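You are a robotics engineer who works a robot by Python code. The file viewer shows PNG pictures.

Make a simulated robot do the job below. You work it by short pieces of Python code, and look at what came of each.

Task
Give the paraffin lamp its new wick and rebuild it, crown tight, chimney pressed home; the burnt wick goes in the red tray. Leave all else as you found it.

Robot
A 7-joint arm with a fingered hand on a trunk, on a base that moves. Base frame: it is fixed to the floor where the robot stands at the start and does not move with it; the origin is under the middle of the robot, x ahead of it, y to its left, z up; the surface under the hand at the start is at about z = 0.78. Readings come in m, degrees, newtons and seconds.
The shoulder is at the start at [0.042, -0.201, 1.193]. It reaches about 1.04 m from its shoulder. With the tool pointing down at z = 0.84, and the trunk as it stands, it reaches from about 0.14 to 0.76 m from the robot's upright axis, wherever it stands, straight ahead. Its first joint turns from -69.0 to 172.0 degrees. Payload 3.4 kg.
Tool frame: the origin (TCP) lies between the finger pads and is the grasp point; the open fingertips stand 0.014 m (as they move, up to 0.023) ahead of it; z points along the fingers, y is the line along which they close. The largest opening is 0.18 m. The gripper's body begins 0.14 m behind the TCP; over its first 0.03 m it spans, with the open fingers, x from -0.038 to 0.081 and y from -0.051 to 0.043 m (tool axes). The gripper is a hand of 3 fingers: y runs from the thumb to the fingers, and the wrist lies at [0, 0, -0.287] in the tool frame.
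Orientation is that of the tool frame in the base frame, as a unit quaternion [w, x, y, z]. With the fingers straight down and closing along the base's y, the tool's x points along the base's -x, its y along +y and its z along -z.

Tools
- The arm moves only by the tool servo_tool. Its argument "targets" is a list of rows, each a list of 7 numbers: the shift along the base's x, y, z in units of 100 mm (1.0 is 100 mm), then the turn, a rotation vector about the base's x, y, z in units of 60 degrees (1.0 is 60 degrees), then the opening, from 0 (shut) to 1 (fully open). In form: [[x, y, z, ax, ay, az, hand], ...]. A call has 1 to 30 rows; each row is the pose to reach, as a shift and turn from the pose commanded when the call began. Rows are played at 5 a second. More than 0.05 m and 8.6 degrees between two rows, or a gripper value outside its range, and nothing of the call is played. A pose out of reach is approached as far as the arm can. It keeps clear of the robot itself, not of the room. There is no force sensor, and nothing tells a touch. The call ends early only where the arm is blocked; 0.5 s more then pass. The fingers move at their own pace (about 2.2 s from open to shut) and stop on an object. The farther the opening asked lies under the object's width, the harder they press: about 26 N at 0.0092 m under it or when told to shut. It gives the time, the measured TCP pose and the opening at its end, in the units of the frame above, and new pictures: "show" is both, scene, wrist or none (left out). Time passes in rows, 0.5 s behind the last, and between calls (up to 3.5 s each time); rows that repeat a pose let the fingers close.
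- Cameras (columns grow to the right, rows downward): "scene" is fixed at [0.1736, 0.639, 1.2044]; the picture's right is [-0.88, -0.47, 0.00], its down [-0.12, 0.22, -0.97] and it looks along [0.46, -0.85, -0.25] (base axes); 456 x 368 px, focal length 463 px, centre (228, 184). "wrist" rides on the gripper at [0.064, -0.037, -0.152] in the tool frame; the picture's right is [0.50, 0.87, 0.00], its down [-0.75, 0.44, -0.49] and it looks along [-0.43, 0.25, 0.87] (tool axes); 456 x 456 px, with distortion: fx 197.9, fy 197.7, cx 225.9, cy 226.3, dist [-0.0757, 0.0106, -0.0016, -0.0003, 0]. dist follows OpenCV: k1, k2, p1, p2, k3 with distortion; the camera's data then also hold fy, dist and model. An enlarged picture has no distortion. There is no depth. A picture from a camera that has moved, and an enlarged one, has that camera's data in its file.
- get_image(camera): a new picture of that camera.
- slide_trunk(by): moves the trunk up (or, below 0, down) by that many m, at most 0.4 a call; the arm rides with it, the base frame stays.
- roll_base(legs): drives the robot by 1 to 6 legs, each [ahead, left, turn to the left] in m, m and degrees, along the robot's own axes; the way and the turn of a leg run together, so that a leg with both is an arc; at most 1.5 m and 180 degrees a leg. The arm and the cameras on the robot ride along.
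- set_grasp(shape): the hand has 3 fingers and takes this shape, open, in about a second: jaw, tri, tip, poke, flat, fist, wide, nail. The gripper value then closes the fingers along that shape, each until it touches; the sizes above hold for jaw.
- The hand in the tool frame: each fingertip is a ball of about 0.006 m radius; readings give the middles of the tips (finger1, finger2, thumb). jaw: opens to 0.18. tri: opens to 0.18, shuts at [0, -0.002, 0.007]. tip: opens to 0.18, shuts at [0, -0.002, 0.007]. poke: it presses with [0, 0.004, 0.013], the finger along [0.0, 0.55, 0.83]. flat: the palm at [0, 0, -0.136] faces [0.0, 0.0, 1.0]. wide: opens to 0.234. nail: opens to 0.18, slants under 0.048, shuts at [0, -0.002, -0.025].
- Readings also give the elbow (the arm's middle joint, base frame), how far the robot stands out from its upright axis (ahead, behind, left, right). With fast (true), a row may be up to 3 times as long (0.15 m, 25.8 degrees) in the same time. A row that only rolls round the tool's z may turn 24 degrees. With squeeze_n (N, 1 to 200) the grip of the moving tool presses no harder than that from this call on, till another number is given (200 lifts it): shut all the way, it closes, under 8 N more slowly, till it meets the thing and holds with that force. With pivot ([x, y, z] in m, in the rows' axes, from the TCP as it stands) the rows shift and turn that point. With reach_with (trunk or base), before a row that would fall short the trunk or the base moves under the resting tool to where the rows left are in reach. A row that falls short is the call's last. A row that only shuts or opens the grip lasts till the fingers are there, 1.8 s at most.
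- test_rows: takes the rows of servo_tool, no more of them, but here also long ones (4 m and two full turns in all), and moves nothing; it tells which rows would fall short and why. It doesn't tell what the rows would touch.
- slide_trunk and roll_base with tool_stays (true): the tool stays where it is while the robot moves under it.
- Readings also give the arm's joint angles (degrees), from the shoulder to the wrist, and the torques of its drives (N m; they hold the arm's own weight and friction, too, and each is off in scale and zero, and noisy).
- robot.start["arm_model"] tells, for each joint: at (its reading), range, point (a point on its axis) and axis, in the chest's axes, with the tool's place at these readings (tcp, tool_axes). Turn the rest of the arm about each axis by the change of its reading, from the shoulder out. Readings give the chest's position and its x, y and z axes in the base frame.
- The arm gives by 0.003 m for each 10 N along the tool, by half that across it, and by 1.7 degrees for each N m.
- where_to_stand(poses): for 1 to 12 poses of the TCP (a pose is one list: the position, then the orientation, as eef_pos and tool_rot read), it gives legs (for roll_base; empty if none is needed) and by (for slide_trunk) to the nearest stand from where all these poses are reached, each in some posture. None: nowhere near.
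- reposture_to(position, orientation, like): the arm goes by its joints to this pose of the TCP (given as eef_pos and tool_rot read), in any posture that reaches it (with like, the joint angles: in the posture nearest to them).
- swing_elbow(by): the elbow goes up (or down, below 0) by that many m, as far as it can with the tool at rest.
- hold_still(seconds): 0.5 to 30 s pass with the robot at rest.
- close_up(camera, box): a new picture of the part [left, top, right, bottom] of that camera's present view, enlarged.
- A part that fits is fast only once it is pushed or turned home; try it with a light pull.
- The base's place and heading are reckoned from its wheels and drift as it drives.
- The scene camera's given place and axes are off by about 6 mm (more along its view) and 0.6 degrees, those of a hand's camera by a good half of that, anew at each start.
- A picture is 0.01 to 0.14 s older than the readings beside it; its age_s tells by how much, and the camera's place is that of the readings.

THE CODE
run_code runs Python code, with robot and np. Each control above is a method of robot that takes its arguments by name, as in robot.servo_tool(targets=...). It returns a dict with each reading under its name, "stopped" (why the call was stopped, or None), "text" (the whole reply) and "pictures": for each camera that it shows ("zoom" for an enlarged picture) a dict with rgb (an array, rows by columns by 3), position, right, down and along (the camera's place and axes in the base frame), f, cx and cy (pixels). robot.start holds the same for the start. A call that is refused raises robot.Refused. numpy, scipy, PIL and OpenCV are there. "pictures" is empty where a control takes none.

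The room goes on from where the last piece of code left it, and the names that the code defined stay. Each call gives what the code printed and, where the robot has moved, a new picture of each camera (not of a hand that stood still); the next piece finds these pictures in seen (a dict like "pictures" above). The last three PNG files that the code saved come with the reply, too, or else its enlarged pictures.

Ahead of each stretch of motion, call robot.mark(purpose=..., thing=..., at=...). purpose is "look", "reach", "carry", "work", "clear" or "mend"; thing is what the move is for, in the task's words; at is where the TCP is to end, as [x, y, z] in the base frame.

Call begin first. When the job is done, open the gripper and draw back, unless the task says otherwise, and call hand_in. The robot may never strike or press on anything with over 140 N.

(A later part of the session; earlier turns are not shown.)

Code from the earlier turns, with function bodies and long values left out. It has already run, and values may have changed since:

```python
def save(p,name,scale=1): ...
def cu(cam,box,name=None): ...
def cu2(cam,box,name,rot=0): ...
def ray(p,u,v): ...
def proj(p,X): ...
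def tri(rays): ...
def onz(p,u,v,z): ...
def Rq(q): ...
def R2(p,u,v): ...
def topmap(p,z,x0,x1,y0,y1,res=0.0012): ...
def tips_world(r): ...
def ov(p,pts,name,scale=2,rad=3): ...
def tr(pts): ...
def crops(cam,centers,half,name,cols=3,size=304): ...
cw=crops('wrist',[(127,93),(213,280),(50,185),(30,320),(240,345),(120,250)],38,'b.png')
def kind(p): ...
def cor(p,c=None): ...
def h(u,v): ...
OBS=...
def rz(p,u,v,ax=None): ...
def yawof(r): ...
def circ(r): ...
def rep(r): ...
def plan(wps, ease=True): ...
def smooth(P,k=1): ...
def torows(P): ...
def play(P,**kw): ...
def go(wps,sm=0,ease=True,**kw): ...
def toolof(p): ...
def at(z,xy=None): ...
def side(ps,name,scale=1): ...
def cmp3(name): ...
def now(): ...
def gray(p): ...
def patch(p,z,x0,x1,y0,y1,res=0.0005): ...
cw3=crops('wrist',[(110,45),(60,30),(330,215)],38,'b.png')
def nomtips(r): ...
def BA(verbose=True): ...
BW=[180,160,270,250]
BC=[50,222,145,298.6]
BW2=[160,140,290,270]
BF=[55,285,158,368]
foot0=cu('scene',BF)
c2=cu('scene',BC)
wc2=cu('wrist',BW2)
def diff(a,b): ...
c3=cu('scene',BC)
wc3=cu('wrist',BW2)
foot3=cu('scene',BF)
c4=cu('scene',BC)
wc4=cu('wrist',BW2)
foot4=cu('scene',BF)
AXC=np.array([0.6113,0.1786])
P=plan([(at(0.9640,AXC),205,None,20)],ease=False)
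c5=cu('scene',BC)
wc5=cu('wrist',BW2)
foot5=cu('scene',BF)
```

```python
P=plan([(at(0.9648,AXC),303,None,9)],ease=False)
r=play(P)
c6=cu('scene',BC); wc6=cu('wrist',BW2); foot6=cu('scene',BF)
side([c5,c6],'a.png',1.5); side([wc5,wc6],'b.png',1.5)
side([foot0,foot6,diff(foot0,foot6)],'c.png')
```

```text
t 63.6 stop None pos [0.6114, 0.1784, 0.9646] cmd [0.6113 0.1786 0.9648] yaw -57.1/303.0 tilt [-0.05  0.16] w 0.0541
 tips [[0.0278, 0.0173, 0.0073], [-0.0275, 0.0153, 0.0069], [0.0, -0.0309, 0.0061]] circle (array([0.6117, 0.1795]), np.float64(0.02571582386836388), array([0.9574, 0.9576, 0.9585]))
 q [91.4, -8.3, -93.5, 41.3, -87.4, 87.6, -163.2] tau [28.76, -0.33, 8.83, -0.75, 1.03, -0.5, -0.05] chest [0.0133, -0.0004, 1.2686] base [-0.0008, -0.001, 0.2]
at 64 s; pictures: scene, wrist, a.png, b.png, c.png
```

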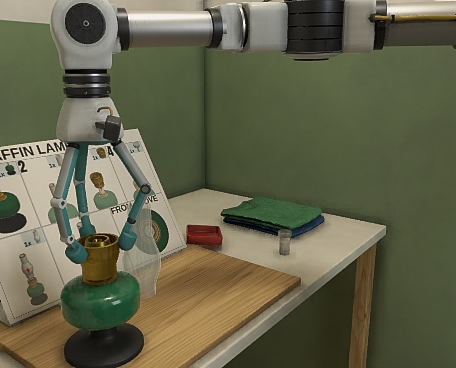

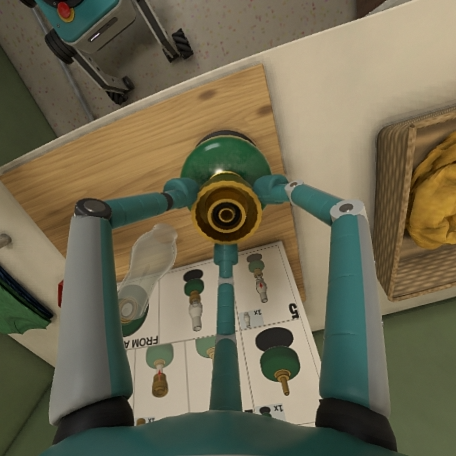

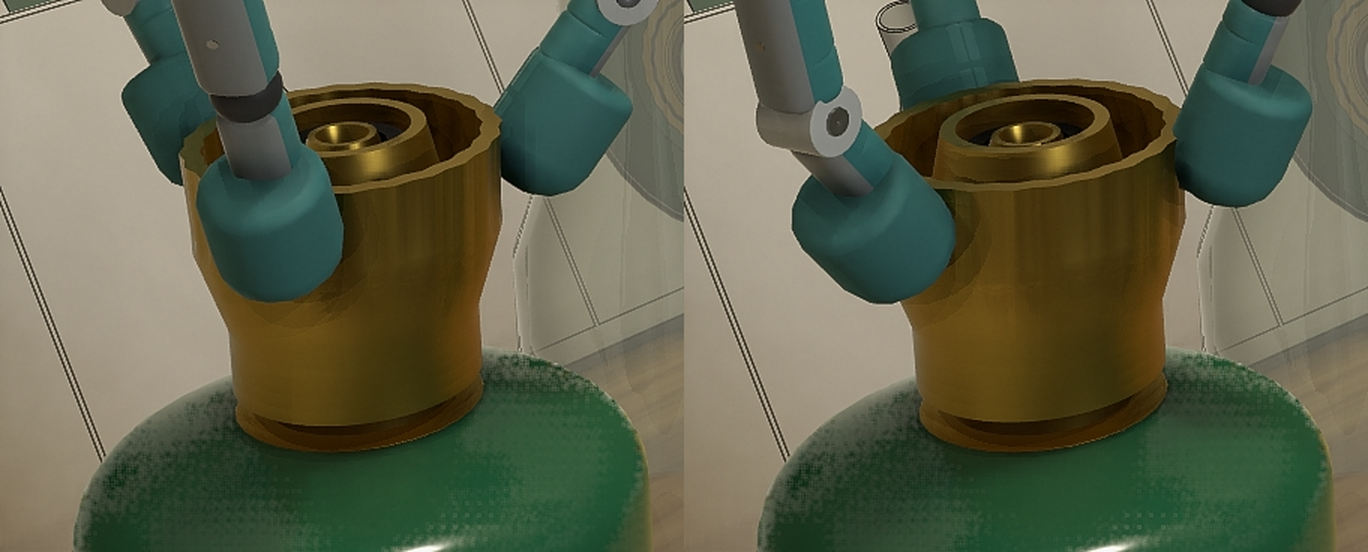

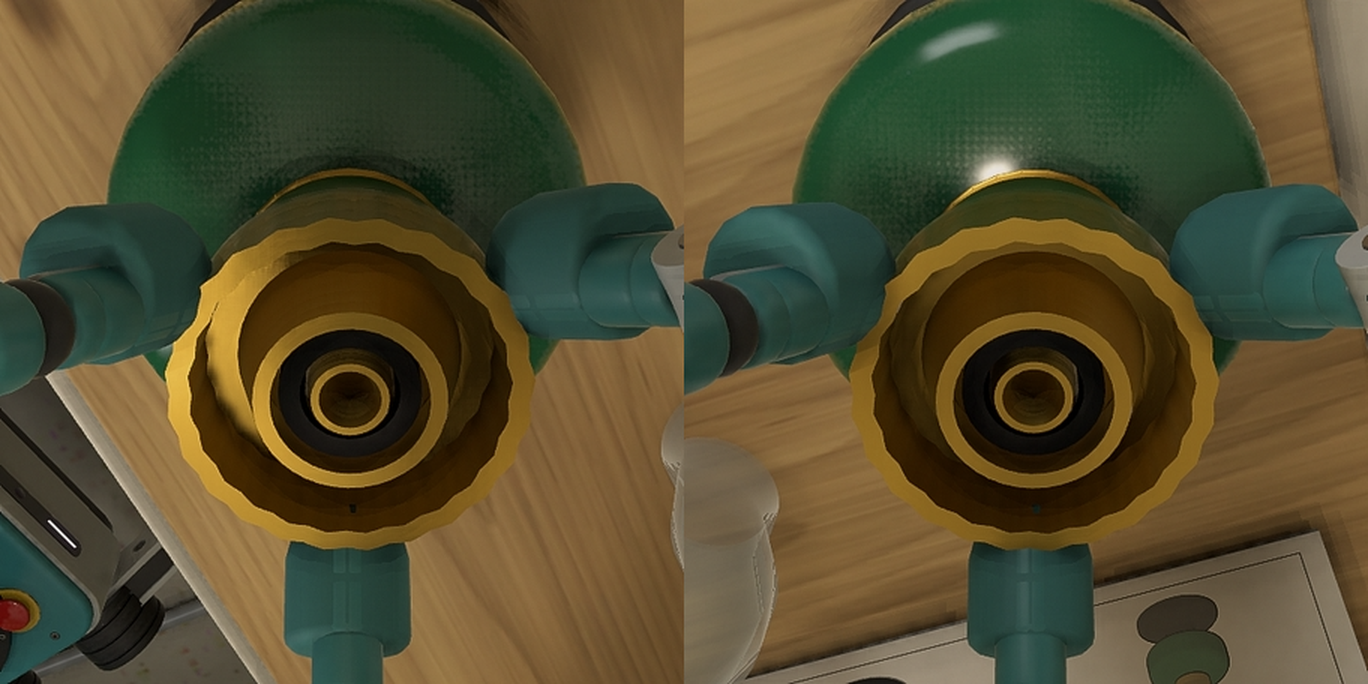

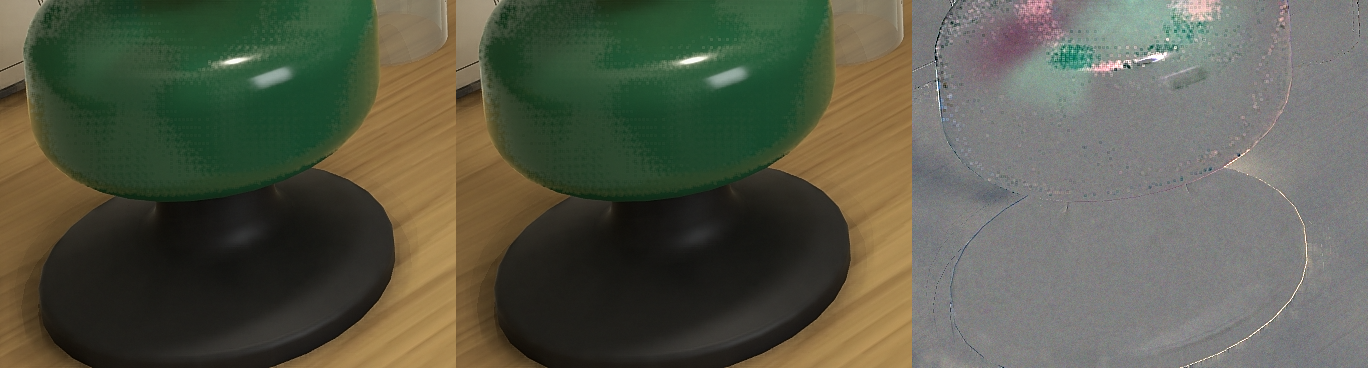

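```python
r=go([(at(0.9632,AXC),None,None,1),(None,None,0.43,1)])
r=play(plan([(None,-25,None,15)],ease=False))
r=go([(at(0.9632,AXC),None,0.37,1),(None,None,0.0,1)])
r=play(plan([(at(0.9665,AXC),60,None,8)],ease=False))
c7=cu('scene',BC); wc7=cu('wrist',BW2); foot7=cu('scene',BF)
side([c6,c7],'a.png',1.5); side([wc6,wc7],'b.png',1.5)
side([foot0,foot7,diff(foot0,foot7)],'c.png')
```

```text
t 65.5 stop None pos [0.6124, 0.1794, 0.9649] cmd [0.6113 0.1786 0.9632] yaw -57.1/303.0 tilt [-0.2   0.11] w 0.0768
 tips [[0.0382, 0.0224, 0.0058], [-0.0395, 0.0217, 0.0067], [0.0002, -0.0454, 0.0066]] circle (array([0.6122, 0.1788]), np.float64(0.03891536710384898), array([0.9592, 0.958 , 0.9584]))
 q [91.4, -8.8, -93.5, 40.4, -87.3, 87.8, -163.6] tau [24.44, -0.03, 6.35, 0.32, 0.79, -0.1, 0.06] chest [0.0111, -0.0017, 1.2685] base [-0.0008, -0.001, 0.2]
t 69.1 stop None pos [0.6108, 0.1788, 0.9642] cmd [0.6113 0.1786 0.9632] yaw -25.0/-25.0 tilt [0.02 0.11] w 0.0768
 tips [[0.0382, 0.0224, 0.0058], [-0.0395, 0.0217, 0.0067], [0.0002, -0.0454, 0.0066]] circle (array([0.611 , 0.1782]), np.float64(0.03891583652518659), array([0.9585, 0.9575, 0.9575]))
 q [92.4, -8.5, -96.0, 41.4, -84.9, 86.5, 164.6] tau [24.55, 0.28, 6.56, -0.11, 0.8, -0.1, 0.06] chest [0.0111, -0.0017, 1.2685] base [-0.0008, -0.001, 0.2]
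t 70.8 stop None pos [0.6124, 0.1775, 0.9628] cmd [0.6113 0.1786 0.9632] yaw -24.7/-25.0 tilt [-0.09  0.14] w 0.0521
 tips [[0.0276, 0.0173, 0.0075], [-0.0289, 0.0168, 0.007], [-0.0004, -0.0306, 0.0056]] circle (array([0.6135, 0.1788]), np.float64(0.026201230847955587), array([0.9554, 0.9558, 0.9572]))
 q [92.3, -8.2, -96.0, 41.7, -84.9, 86.4, 164.6] tau [25.55, -0.46, 7.63, 0.12, 0.84, -0.65, 0.02] chest [0.0111, -0.002, 1.2684] base [-0.0008, -0.001, 0.2]
t 73.0 stop None pos [0.6126, 0.1792, 0.9671] cmd [0.6113 0.1786 0.9665] yaw 60.1/60.0 tilt [-0.37  0.18] w 0.0526
 tips [[0.0276, 0.0173, 0.0075], [-0.0285, 0.0188, 0.0062], [-0.0004, -0.0306, 0.0056]] circle (array([0.6114, 0.1809]), np.float64(0.026422920879131992), array([0.9597, 0.961 , 0.9613]))
 q [92.2, -8.6, -94.8, 40.8, -85.6, 87.3, 79.2] tau [25.3, -0.09, 6.57, 0.18, 0.77, -0.11, 0.05] chest [0.0112, -0.0015, 1.2685] base [-0.0008, -0.0009, 0.2]
at 73 s; pictures: scene, wrist, a.png, b.png, c.png
```

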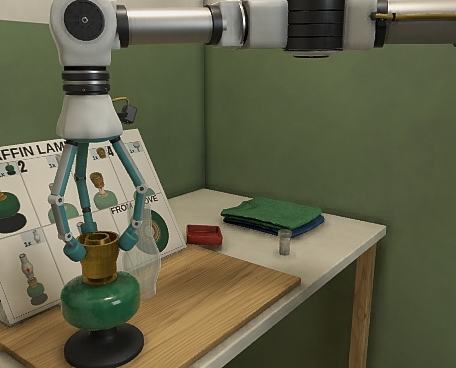

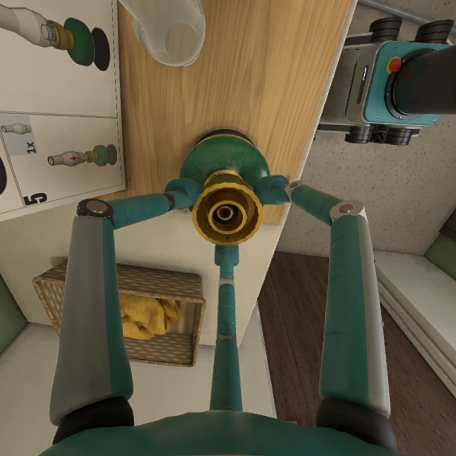

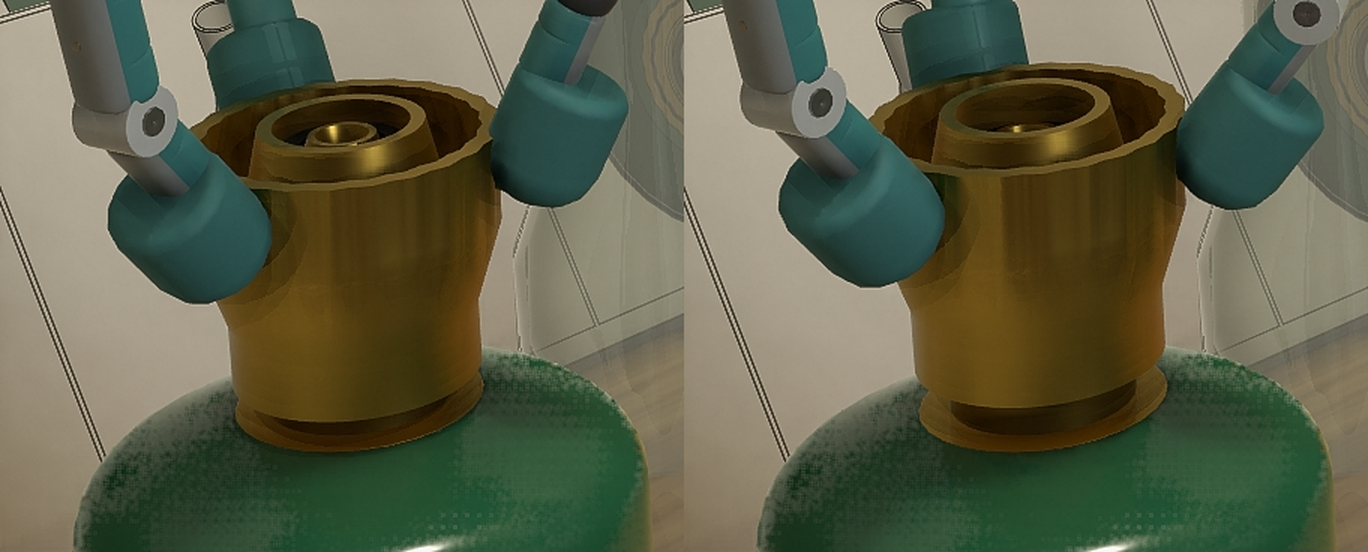

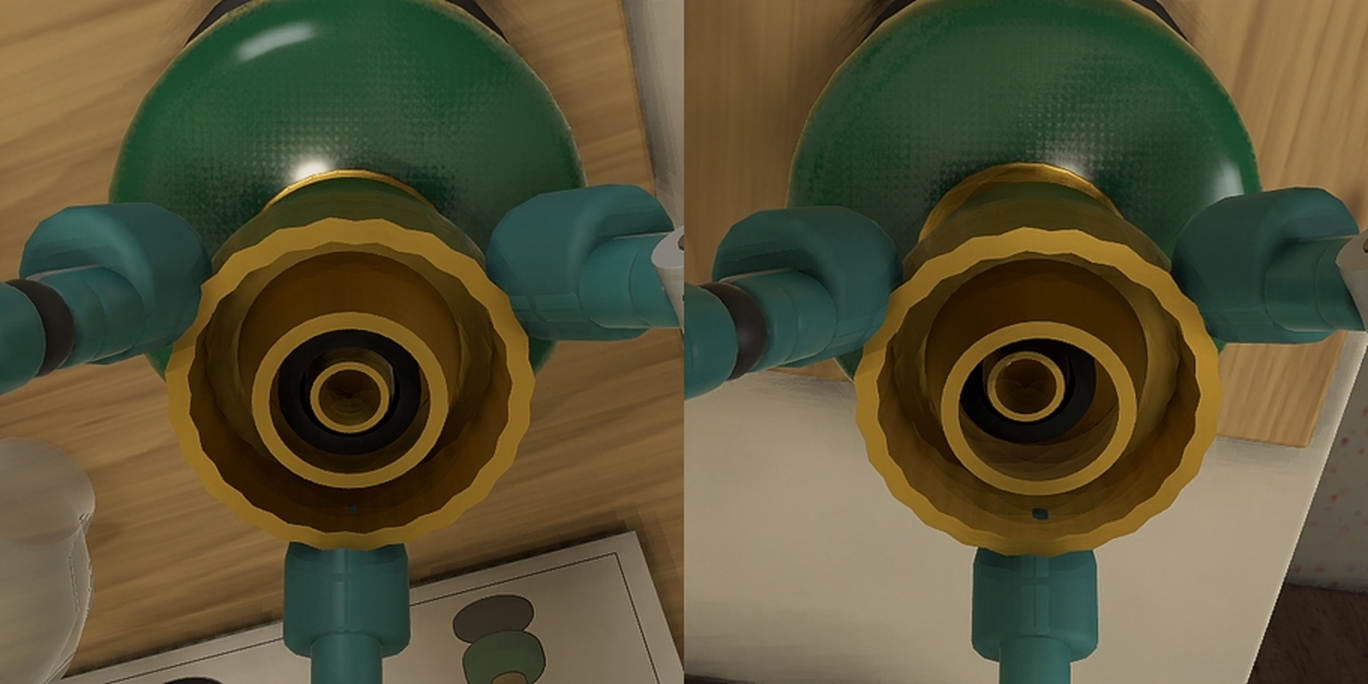

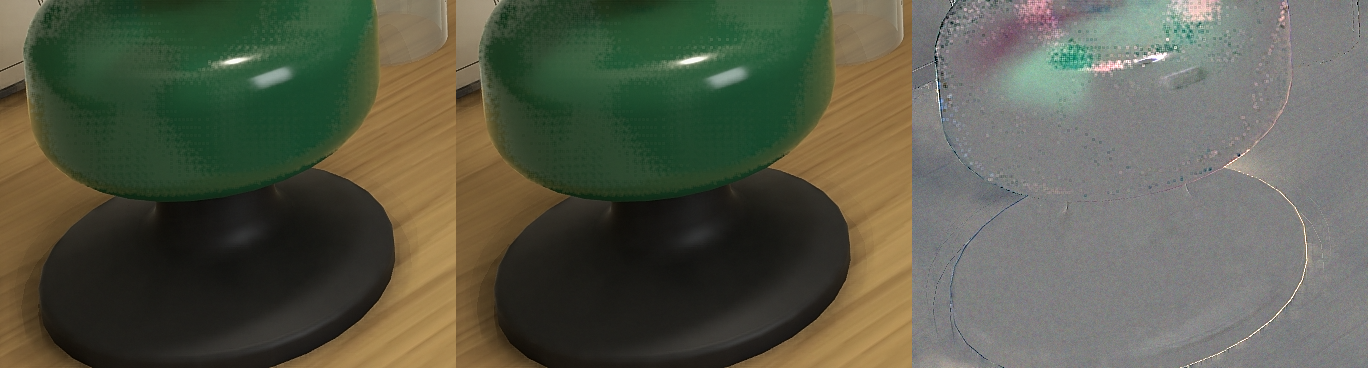

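```python
CR=np.array([0.535,-0.085])
robot.mark(purpose='carry',thing='crown',at=at(0.846,CR))
up=AXC+[0.0007,-0.0012]
P=plan([(at(0.978,up),None,None,2),(at(1.04,up),None,None,5),(at(1.05,[0.595,0.15]),56,None,1),(at(1.03,[0.55,0.04]),44,None,4),(at(0.93,CR+[0,0.01]),32,None,5),(at(0.865,CR),30,None,4)],ease=False)
P=smooth(P,1)
r=play(P)
Pn,Rn=now()
sa=cu2('scene',BC,'a.png')
sb=cu2('scene',[175,225,275,305.7],'b.png')
wc=cu2('wrist',BW2,'c.png')
```

```text
t 77.7 stop None pos [0.5346, -0.0862, 0.8654] cmd [ 0.535 -0.085  0.865] yaw 30.3/30.0 tilt [-0.22 -0.06] w 0.0526
 tips [[0.0276, 0.0173, 0.0075], [-0.0285, 0.0188, 0.0062], [-0.0004, -0.0306, 0.0056]] circle (array([ 0.5344, -0.0842]), np.float64(0.02642199542393347), array([0.858 , 0.8591, 0.8598]))
 q [86.7, 33.6, -99.7, 88.5, -93.9, 77.9, 115.5] tau [21.73, -0.65, 8.91, 0.87, 0.74, -0.13, 0.1] chest [0.0122, -0.0043, 1.266] base [-0.0008, -0.001, 0.2]
TCP [ 0.5344 -0.0874  0.8652] rot [0.0121 0.2081 0.08  ] cmd [ 0.535 -0.085  0.865]
at 78 s; pictures: scene, wrist, a.png, b.png, c.png
```

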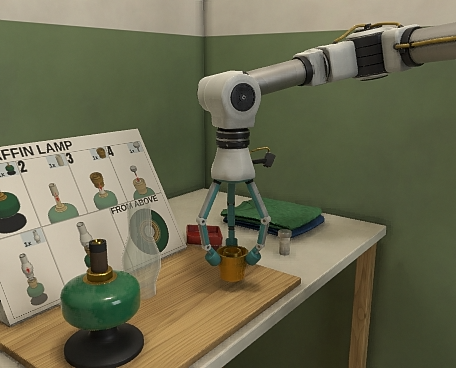

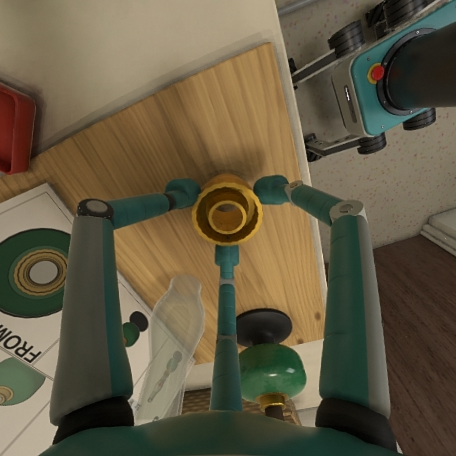

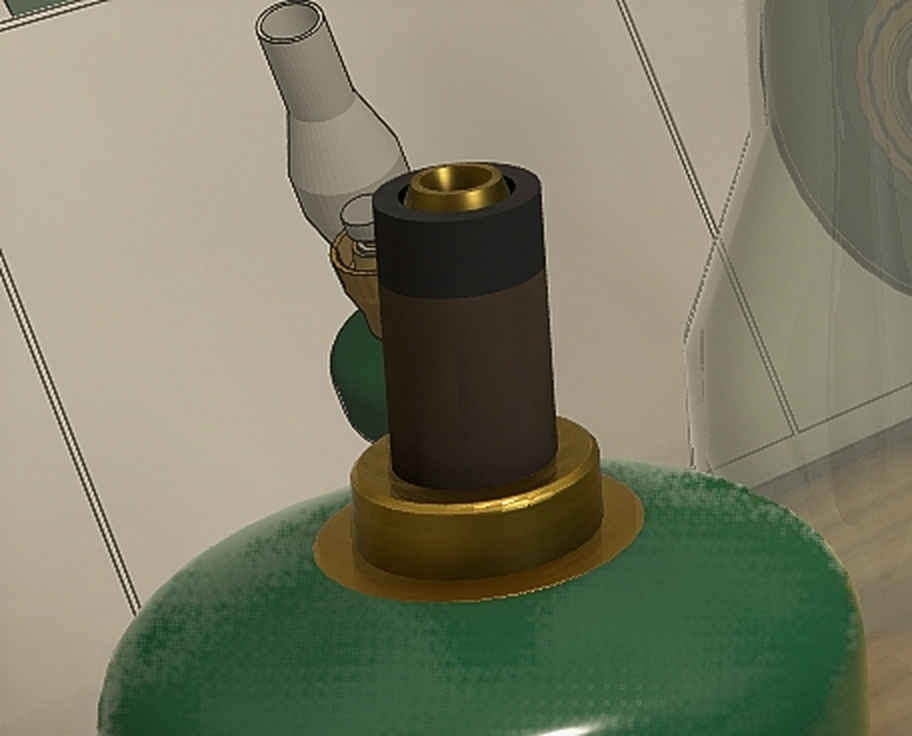

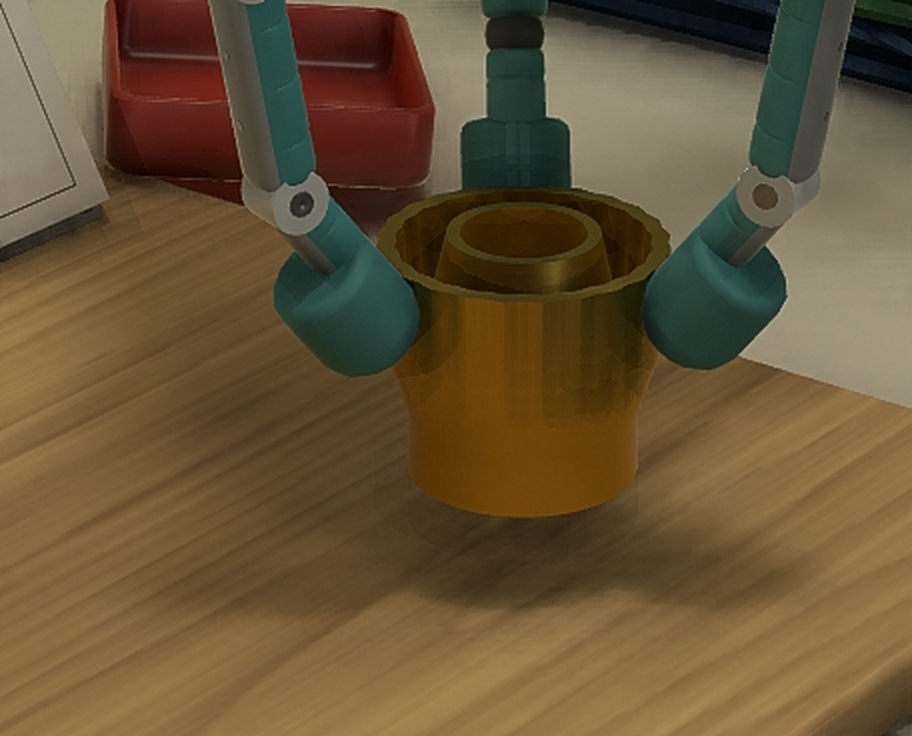

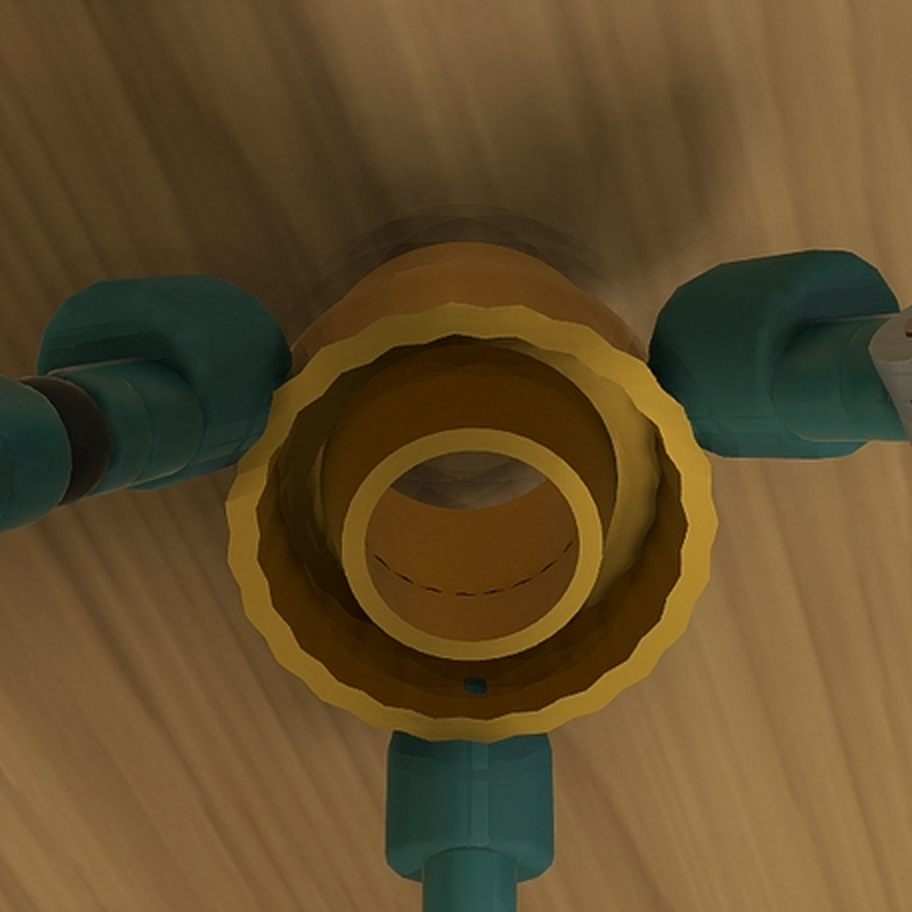

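```python
REF_wick=sa
print('old wick',[rz(sa,*h(*q)) for q in [(373,200),(541,183),(391,468),(557,450),(351,485),(599,455)]])
Xc,e=tri([R2(cor(wc),472,545),R2(cor(sb),524,232)]); print('cone top',Xc,e)
print('crown bottom',[rz(sb,*h(*q),ax=Xc[:2]) for q in [(410,469),(638,469)]], onz(cor(sb),*h(524,517),0.8155))
r=play(smooth(plan([(at(0.851,CR),None,None,2),(at(0.8455,CR),None,None,2)],ease=False)))
sb2=cu2('scene',[175,225,275,305.7],'b.png')
print('bottom front',onz(cor(sb2),*h(524,590),0.797))
```

```text
old wick [(-0.0119, 0.9634), (0.0118, 0.9635), (-0.0122, 0.9213), (0.0116, 0.9211), (-0.0179, 0.9194), (0.0177, 0.9197)]
cone top [ 0.5334 -0.086   0.8701] [0.0002019375219784828, 0.0002019375219783202]
crown bottom [(-0.0235, 0.8175), (0.0239, 0.8181)] [ 0.525  -0.0699  0.8155]
t 78.9 stop None pos [0.536, -0.0865, 0.8465] cmd [ 0.535  -0.085   0.8455] yaw 30.3/30.0 tilt [-0.22 -0.06] w 0.0529
 tips [[0.027, 0.0172, 0.0068], [-0.0284, 0.0176, 0.0068], [-0.0004, -0.0306, 0.0056]] circle (array([ 0.536 , -0.0849]), np.float64(0.025994331628444202), array([0.8398, 0.8396, 0.8409]))
 q [85.1, 32.9, -100.7, 87.1, -94.8, 75.9, 115.1] tau [22.07, -0.78, 8.89, 0.83, 0.72, -0.16, 0.01] chest [0.0125, -0.0037, 1.2704] base [-0.0008, -0.001, 0.2]
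bottom front [ 0.5268 -0.0738  0.797 ]
at 79 s; pictures: scene, wrist, b.png
```

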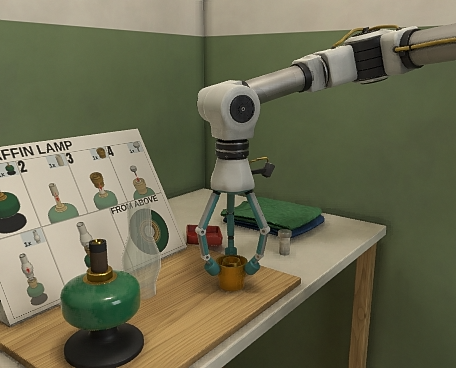

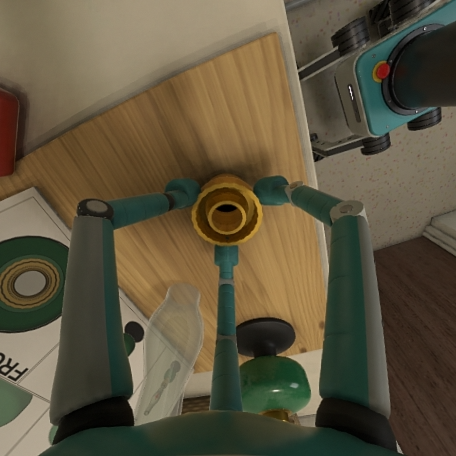

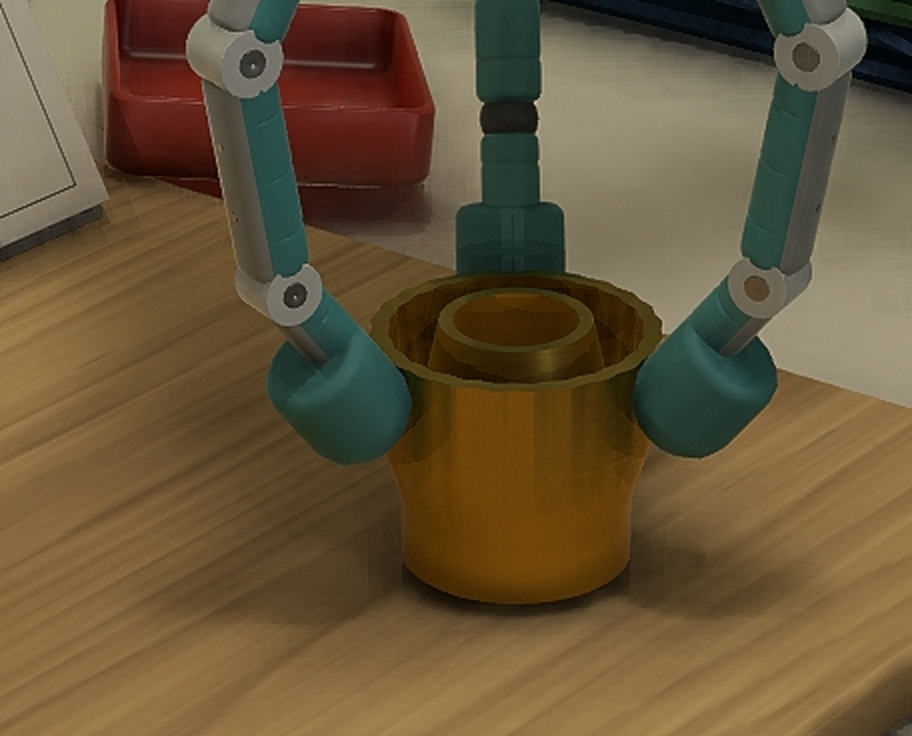

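```python
r=go([(at(0.844,CR),None,None,1),(None,None,0.42,1)])
Pn,Rn=now()
wcr=cu('wrist',BW2)
ts=cu2('scene',[167,204,243,265.3],'a.png')
tw=cu2('wrist',[0,75,100,185],'b.png')
side([cw3[0],cw3[1],cw[2]],'c.png')
```

```text
t 80.1 stop None pos [0.5339, -0.0856, 0.8447] cmd [ 0.535 -0.085  0.844] yaw 30.3/30.0 tilt [-0.22 -0.06] w 0.0749
 tips [[0.038, 0.0219, 0.0071], [-0.0372, 0.0224, 0.008], [-0.0005, -0.0433, 0.0065]] circle (array([ 0.5335, -0.0855]), np.float64(0.03752735380157412), array([0.8378, 0.8366, 0.8382]))
 q [84.9, 32.8, -100.7, 87.0, -95.0, 75.8, 115.1] tau [21.48, -0.11, 8.95, 1.15, 0.72, -0.09, -0.01] chest [0.0124, -0.0038, 1.2704] base [-0.0008, -0.001, 0.2]
TCP [ 0.5349 -0.0846  0.8438] rot [-0.0531  0.2851  0.1134] cmd [ 0.535 -0.085  0.844]
at 80 s; pictures: scene, wrist, a.png, b.png, c.png
```

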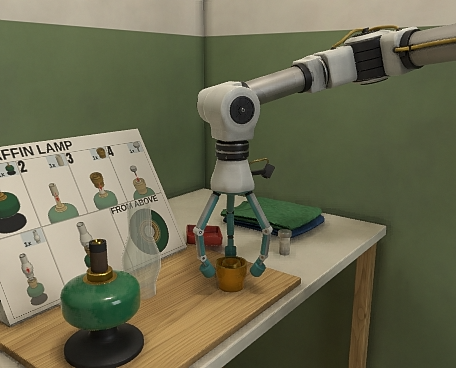

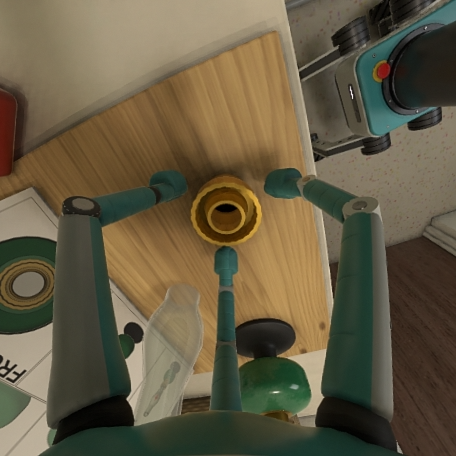

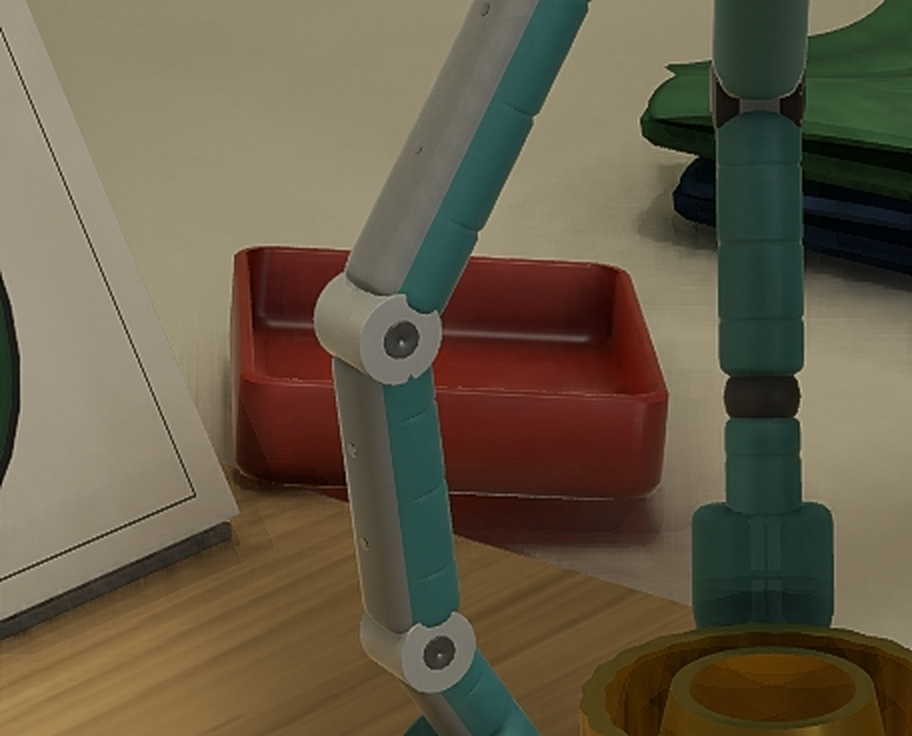

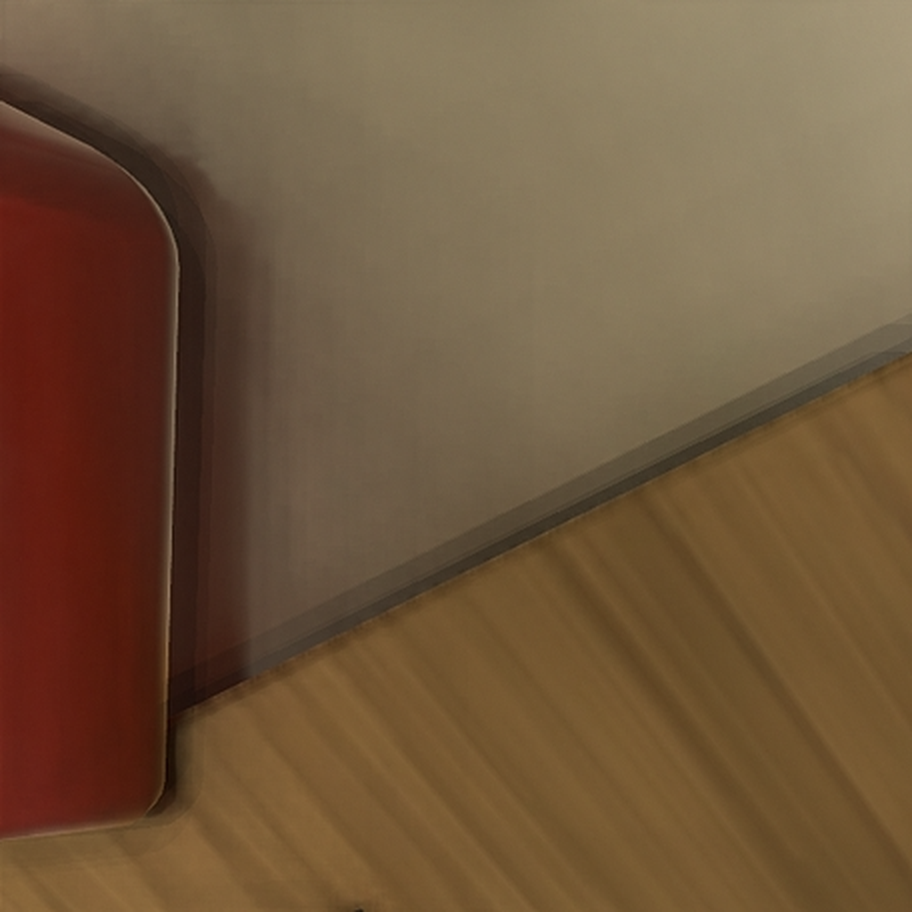

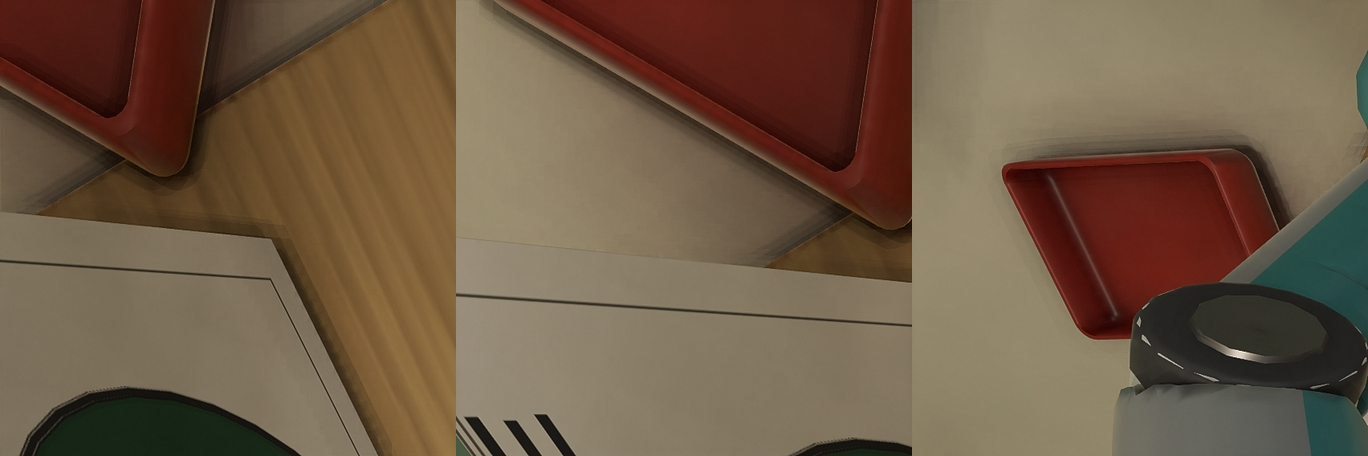

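```python
TC={}
for n,sp,wp in [('A',(243,251),(cw[2],176,334)),('B',(620,268),(cw[2],95,167)),('C',(659,397),(cw[2],294,160)),('D',(245,381),(cw3[0],121,124))]:
    X,e=tri([R2(cor(ts),*sp),ray(cor(wp[0]),wp[1],wp[2])]); TC[n]=X; print(n,X,e)
Pm=np.array(list(TC.values())); c=Pm.mean(0); n=np.linalg.svd(Pm-c)[2][2]; n*=np.sign(n[2]); print(c,n,np.degrees(np.arccos(n[2])))
print([np.linalg.norm(Pm[i]-Pm[(i+1)%4]) for i in range(4)])
print('bottom D',tri([R2(cor(ts),243,478),ray(cor(cw3[0]),168,174)]),tri([R2(cor(ts),243,478),R2(cor(tw),155,810)]))
print('bottom C',tri([R2(cor(ts),652,490),R2(cor(tw),165,215)]))
```

```text
A [ 0.7764 -0.3106  0.8115] [0.0007597628146779556, 0.0007597628146779966]
B [ 0.7076 -0.3515  0.8067] [0.0004935748945257247, 0.0004935748945255743]
C [ 0.654  -0.2685  0.8147] [3.4658732376849954e-05, 3.4658732376803537e-05]
D [ 0.7228 -0.2274  0.8195] [0.0007936759976065203, 0.0007936759976066135]
[ 0.7152 -0.2895  0.8131] [-0.0091 -0.1016  0.9948] 5.857502907712773
[np.float64(0.08018246953599596), np.float64(0.09915888028664922), np.float64(0.0802743706208973), np.float64(0.0992782487542063)]
bottom D (array([ 0.7247, -0.2269,  0.799 ]), [0.00032139724536837656, 0.0003213972453686224]) (array([ 0.7218, -0.2246,  0.7993]), [0.0013445175930066051, 0.0013445175930066448])
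bottom C (array([ 0.6531, -0.2639,  0.7971]), [5.771364913428282e-05, 5.771364913427685e-05])
at 80 s; pictures: none, as the robot has not moved
```

```python
robot.mark(purpose='clear',thing='crown',at=at(0.885,CR))
r=go([(at(0.885,CR),None,None,2)],ease=False)
AXC=np.array([0.6117,0.1784])
robot.mark(purpose='reach',thing='burnt wick',at=at(0.961,AXC))
P=plan([(at(0.97,[0.545,-0.02]),None,0.33,3),(at(1.01,[0.575,0.10]),None,0.27,3),(at(1.01,AXC-[0.004,0.008]),None,0.24,2),(at(0.995,AXC),None,None,1),(at(0.961,AXC),None,None,3)],ease=False)
r=play(smooth(P,1))
Pn,Rn=now()
sa=cu2('scene',BC,'a.png')
wc=cu2('wrist',BW,'b.png')
```

```text
t 81.1 stop None pos [0.5352, -0.0859, 0.8853] cmd [ 0.535 -0.085  0.885] yaw 30.3/30.0 tilt [-0.22 -0.06] w 0.075
 tips [[0.038, 0.0219, 0.0071], [-0.0372, 0.0224, 0.008], [-0.0005, -0.0433, 0.0065]] circle (array([ 0.5348, -0.0858]), np.float64(0.0375273538015733), array([0.8784, 0.8772, 0.8788]))
 q [88.0, 33.8, -99.0, 89.0, -92.8, 79.3, 115.5] tau [21.95, -0.85, 8.99, 0.39, 0.86, 0.02, -0.04] chest [0.0124, -0.0037, 1.2704] base [-0.0008, -0.001, 0.2]
t 83.9 stop None pos [0.6111, 0.1793, 0.9604] cmd [0.6117 0.1784 0.961 ] yaw 30.3/30.0 tilt [-0.22 -0.06] w 0.041
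 tips [[0.0239, 0.0141, 0.0069], [-0.0237, 0.0139, 0.0071], [-0.0007, -0.0282, 0.0082]] circle (array([0.6111, 0.1789]), np.float64(0.021815271027860662), array([0.9536, 0.9532, 0.9522]))
 q [92.3, -8.6, -95.7, 41.2, -85.1, 86.9, 109.4] tau [23.98, -0.91, 6.34, 0.21, 0.69, -0.14, 0.09] chest [0.0125, -0.0012, 1.2668] base [-0.0008, -0.0011, 0.2]
TCP [0.6097 0.1795 0.9609] rot [0.0141 0.3171 0.0779] cmd [0.6117 0.1784 0.961 ]
at 84 s; pictures: scene, wrist, a.png, b.png
```

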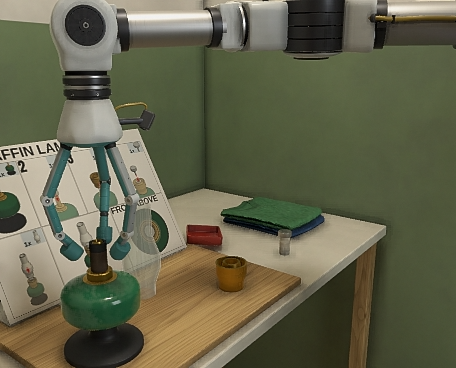

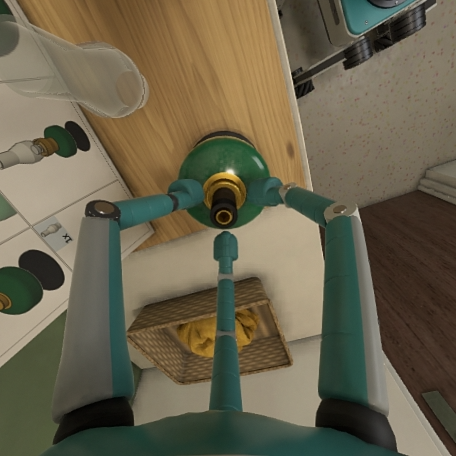

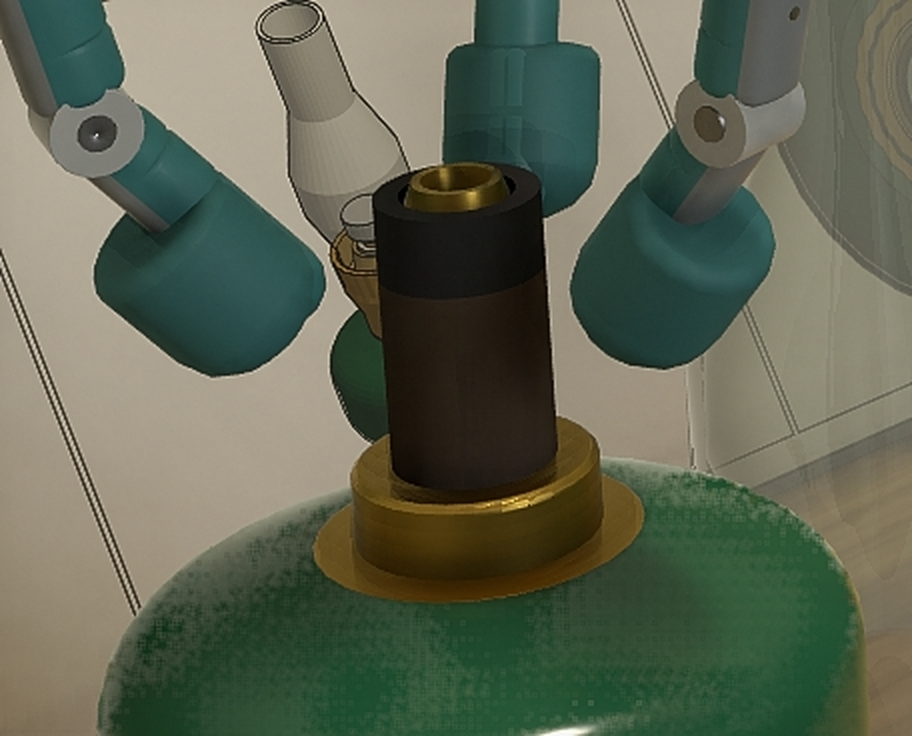

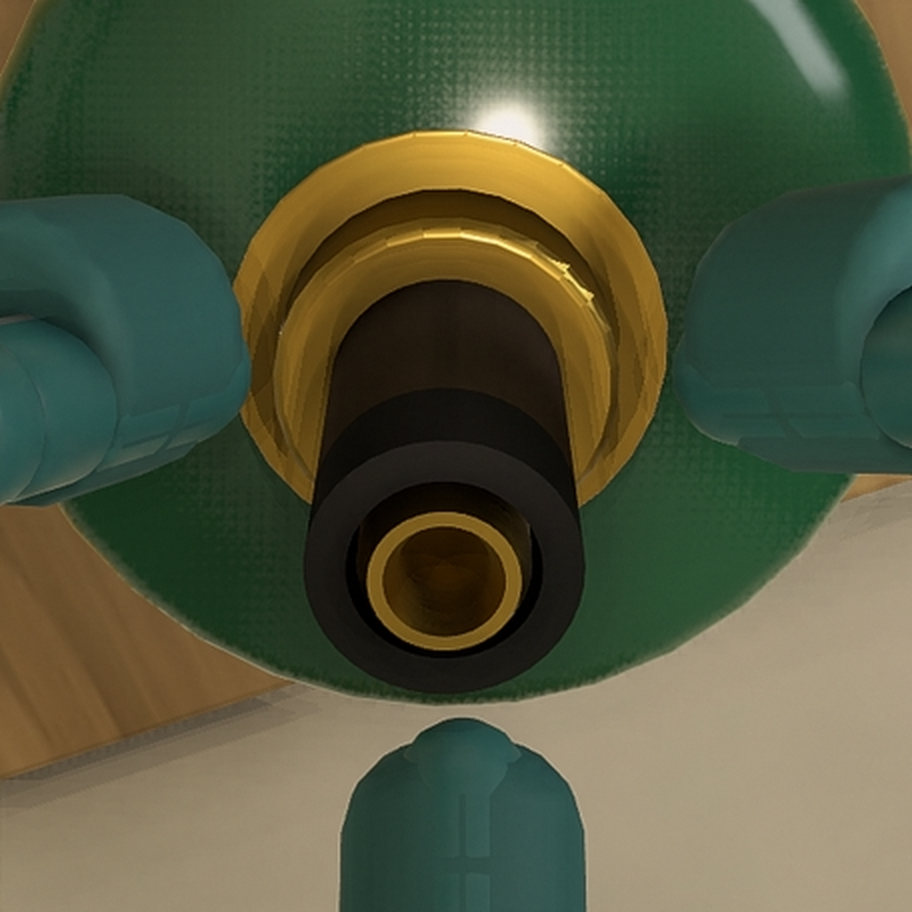

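```python
Pt,Rt=toolof(wc); X=onz(cor(wc),*h(444,581),0.9655); print('tube',X,X-Pt)
OBS['tube'].append((wc,*h(444,581),1))
d=(X-Pt)[:2]; AXC=AXC+d; print(AXC)
robot.mark(purpose='carry',thing='burnt wick',at=[0.64,-0.12,0.838]) if False else None
r=go([(at(0.961,AXC),None,0.18,1),(None,None,0.0,1)],squeeze_n=10)
Pn,Rn=now()
sa=cu2('scene',BC,'a.png')
wc=cu2('wrist',BW,'b.png')
```

```text
tube [0.6111 0.1793 0.9655] [ 0.0014 -0.0002  0.0046]
[0.6131 0.1782]
t 85.4 stop None pos [0.6129, 0.1775, 0.9604] cmd [0.6131 0.1782 0.961 ] yaw 30.3/30.0 tilt [-0.22 -0.06] w 0.0194
 tips [[0.0142, 0.009, 0.0077], [-0.0139, 0.0074, 0.0067], [0.0002, -0.0135, 0.0068]] circle (array([0.6115, 0.1789]), np.float64(0.009418362361354349), array([0.9528, 0.9537, 0.9536]))
 q [92.2, -8.7, -95.7, 40.5, -85.2, 86.9, 108.9] tau [24.23, -0.86, 6.39, -0.06, 0.79, -0.09, 0.09] chest [0.0124, -0.0013, 1.2668] base [-0.0008, -0.001, 0.2]
TCP [0.6128 0.1774 0.961 ] rot [-0.0795  0.2484  0.1142] cmd [0.6131 0.1782 0.961 ]
at 85 s; pictures: scene, wrist, a.png, b.png
```

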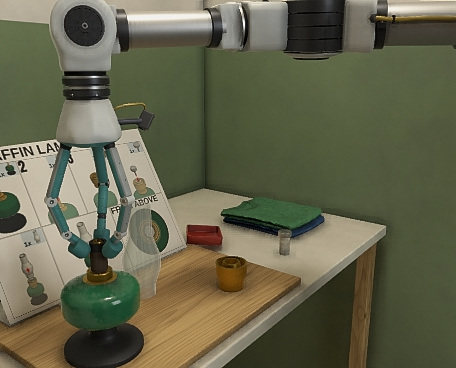

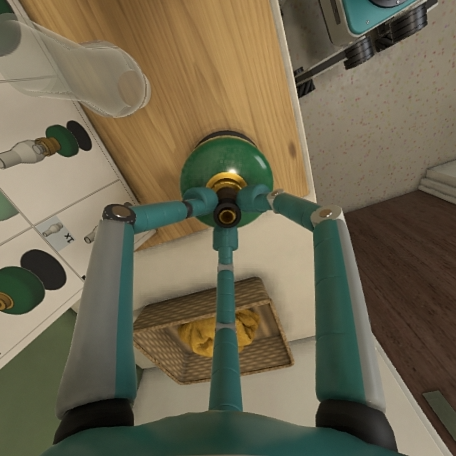

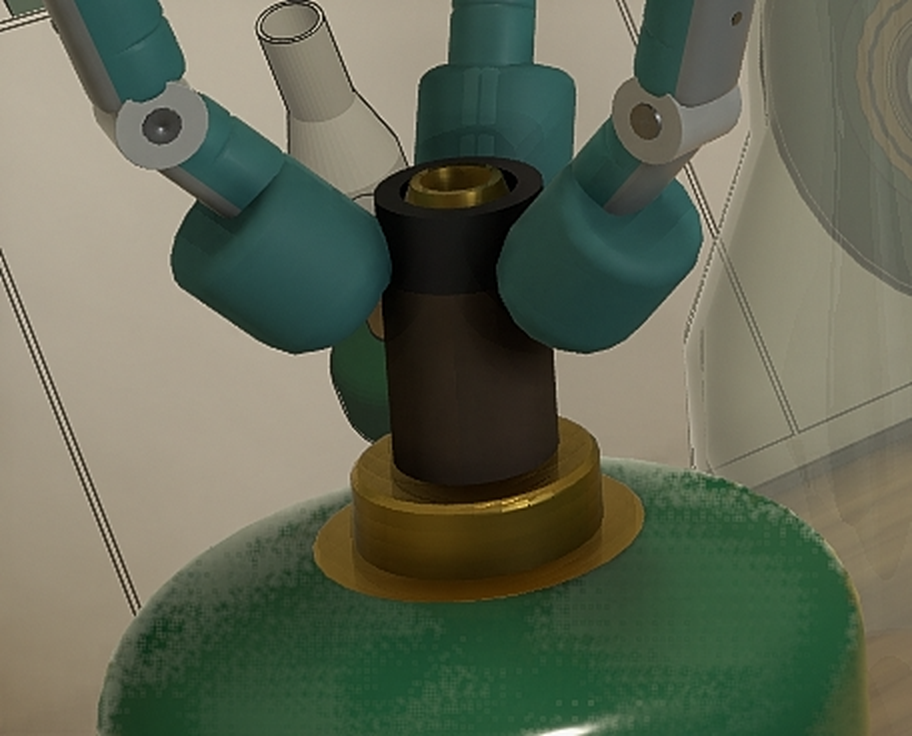

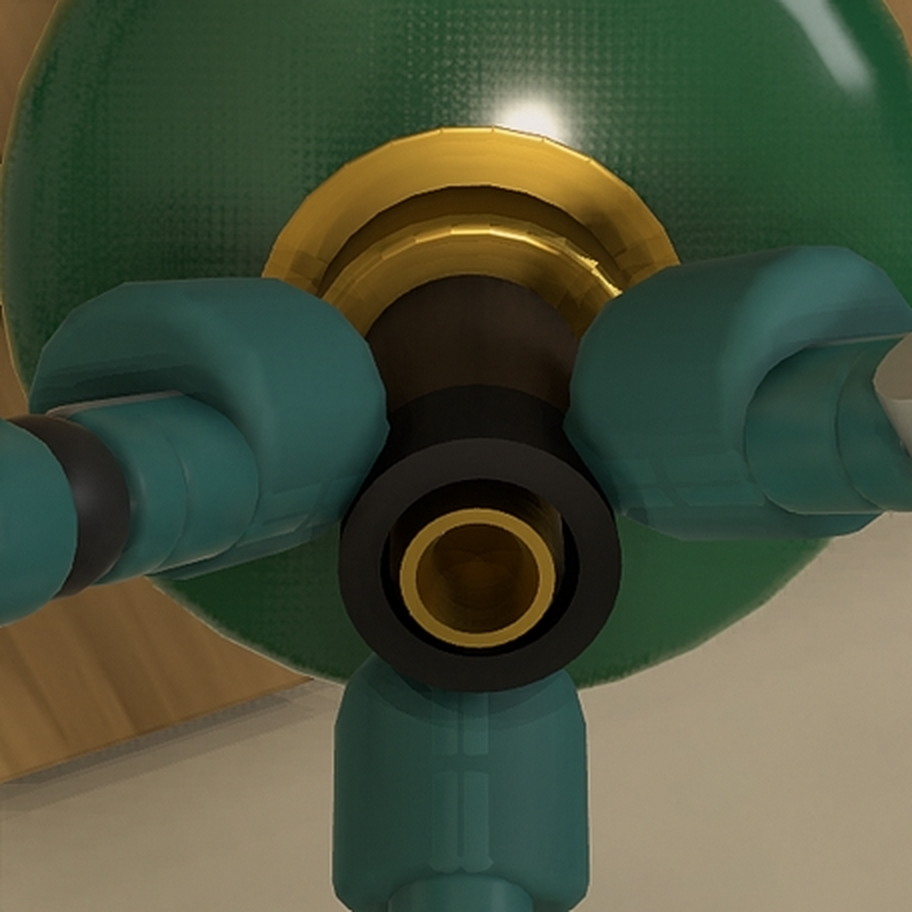

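```python
OW=np.array([0.64,-0.12])
robot.mark(purpose='carry',thing='burnt wick',at=at(0.837,OW))
P=plan([(at(0.972,AXC),None,None,2),(at(1.022,AXC),None,None,5),(at(1.03,[0.605,0.15]),None,None,1),(at(1.02,[0.59,0.02]),None,None,4),(at(0.95,[0.625,-0.105]),None,None,4),(at(0.90,OW),None,None,2),(at(0.852,OW),None,None,3)],ease=False)
r=play(smooth(P,1))
Pn,Rn=now()
BO=[148,215,224,276.3]
sa=cu2('scene',BO,'a.png')
wc=cu2('wrist',BW,'b.png')
REF_bare=cu2('scene',BC,'c.png')
```

```text
t 90.2 stop None pos [0.641, -0.1203, 0.8526] cmd [ 0.64  -0.12   0.852] yaw 30.3/30.0 tilt [-0.22 -0.06] w 0.0196
 tips [[0.0142, 0.009, 0.0077], [-0.0133, 0.0078, 0.007], [0.0002, -0.0135, 0.0068]] circle (array([ 0.6394, -0.1192]), np.float64(0.009280493448977077), array([0.845 , 0.8456, 0.8458]))
 q [85.1, 27.4, -98.6, 63.8, -90.2, 77.3, 96.6] tau [23.99, 0.24, 7.88, 0.81, 0.66, -0.12, 0.09] chest [0.0119, -0.0055, 1.2658] base [-0.0008, -0.001, 0.2]
TCP [ 0.6401 -0.1204  0.8518] rot [-0.2208  0.2978  0.1326] cmd [ 0.64  -0.12   0.852]
at 90 s; pictures: scene, wrist, a.png, b.png, c.png
```

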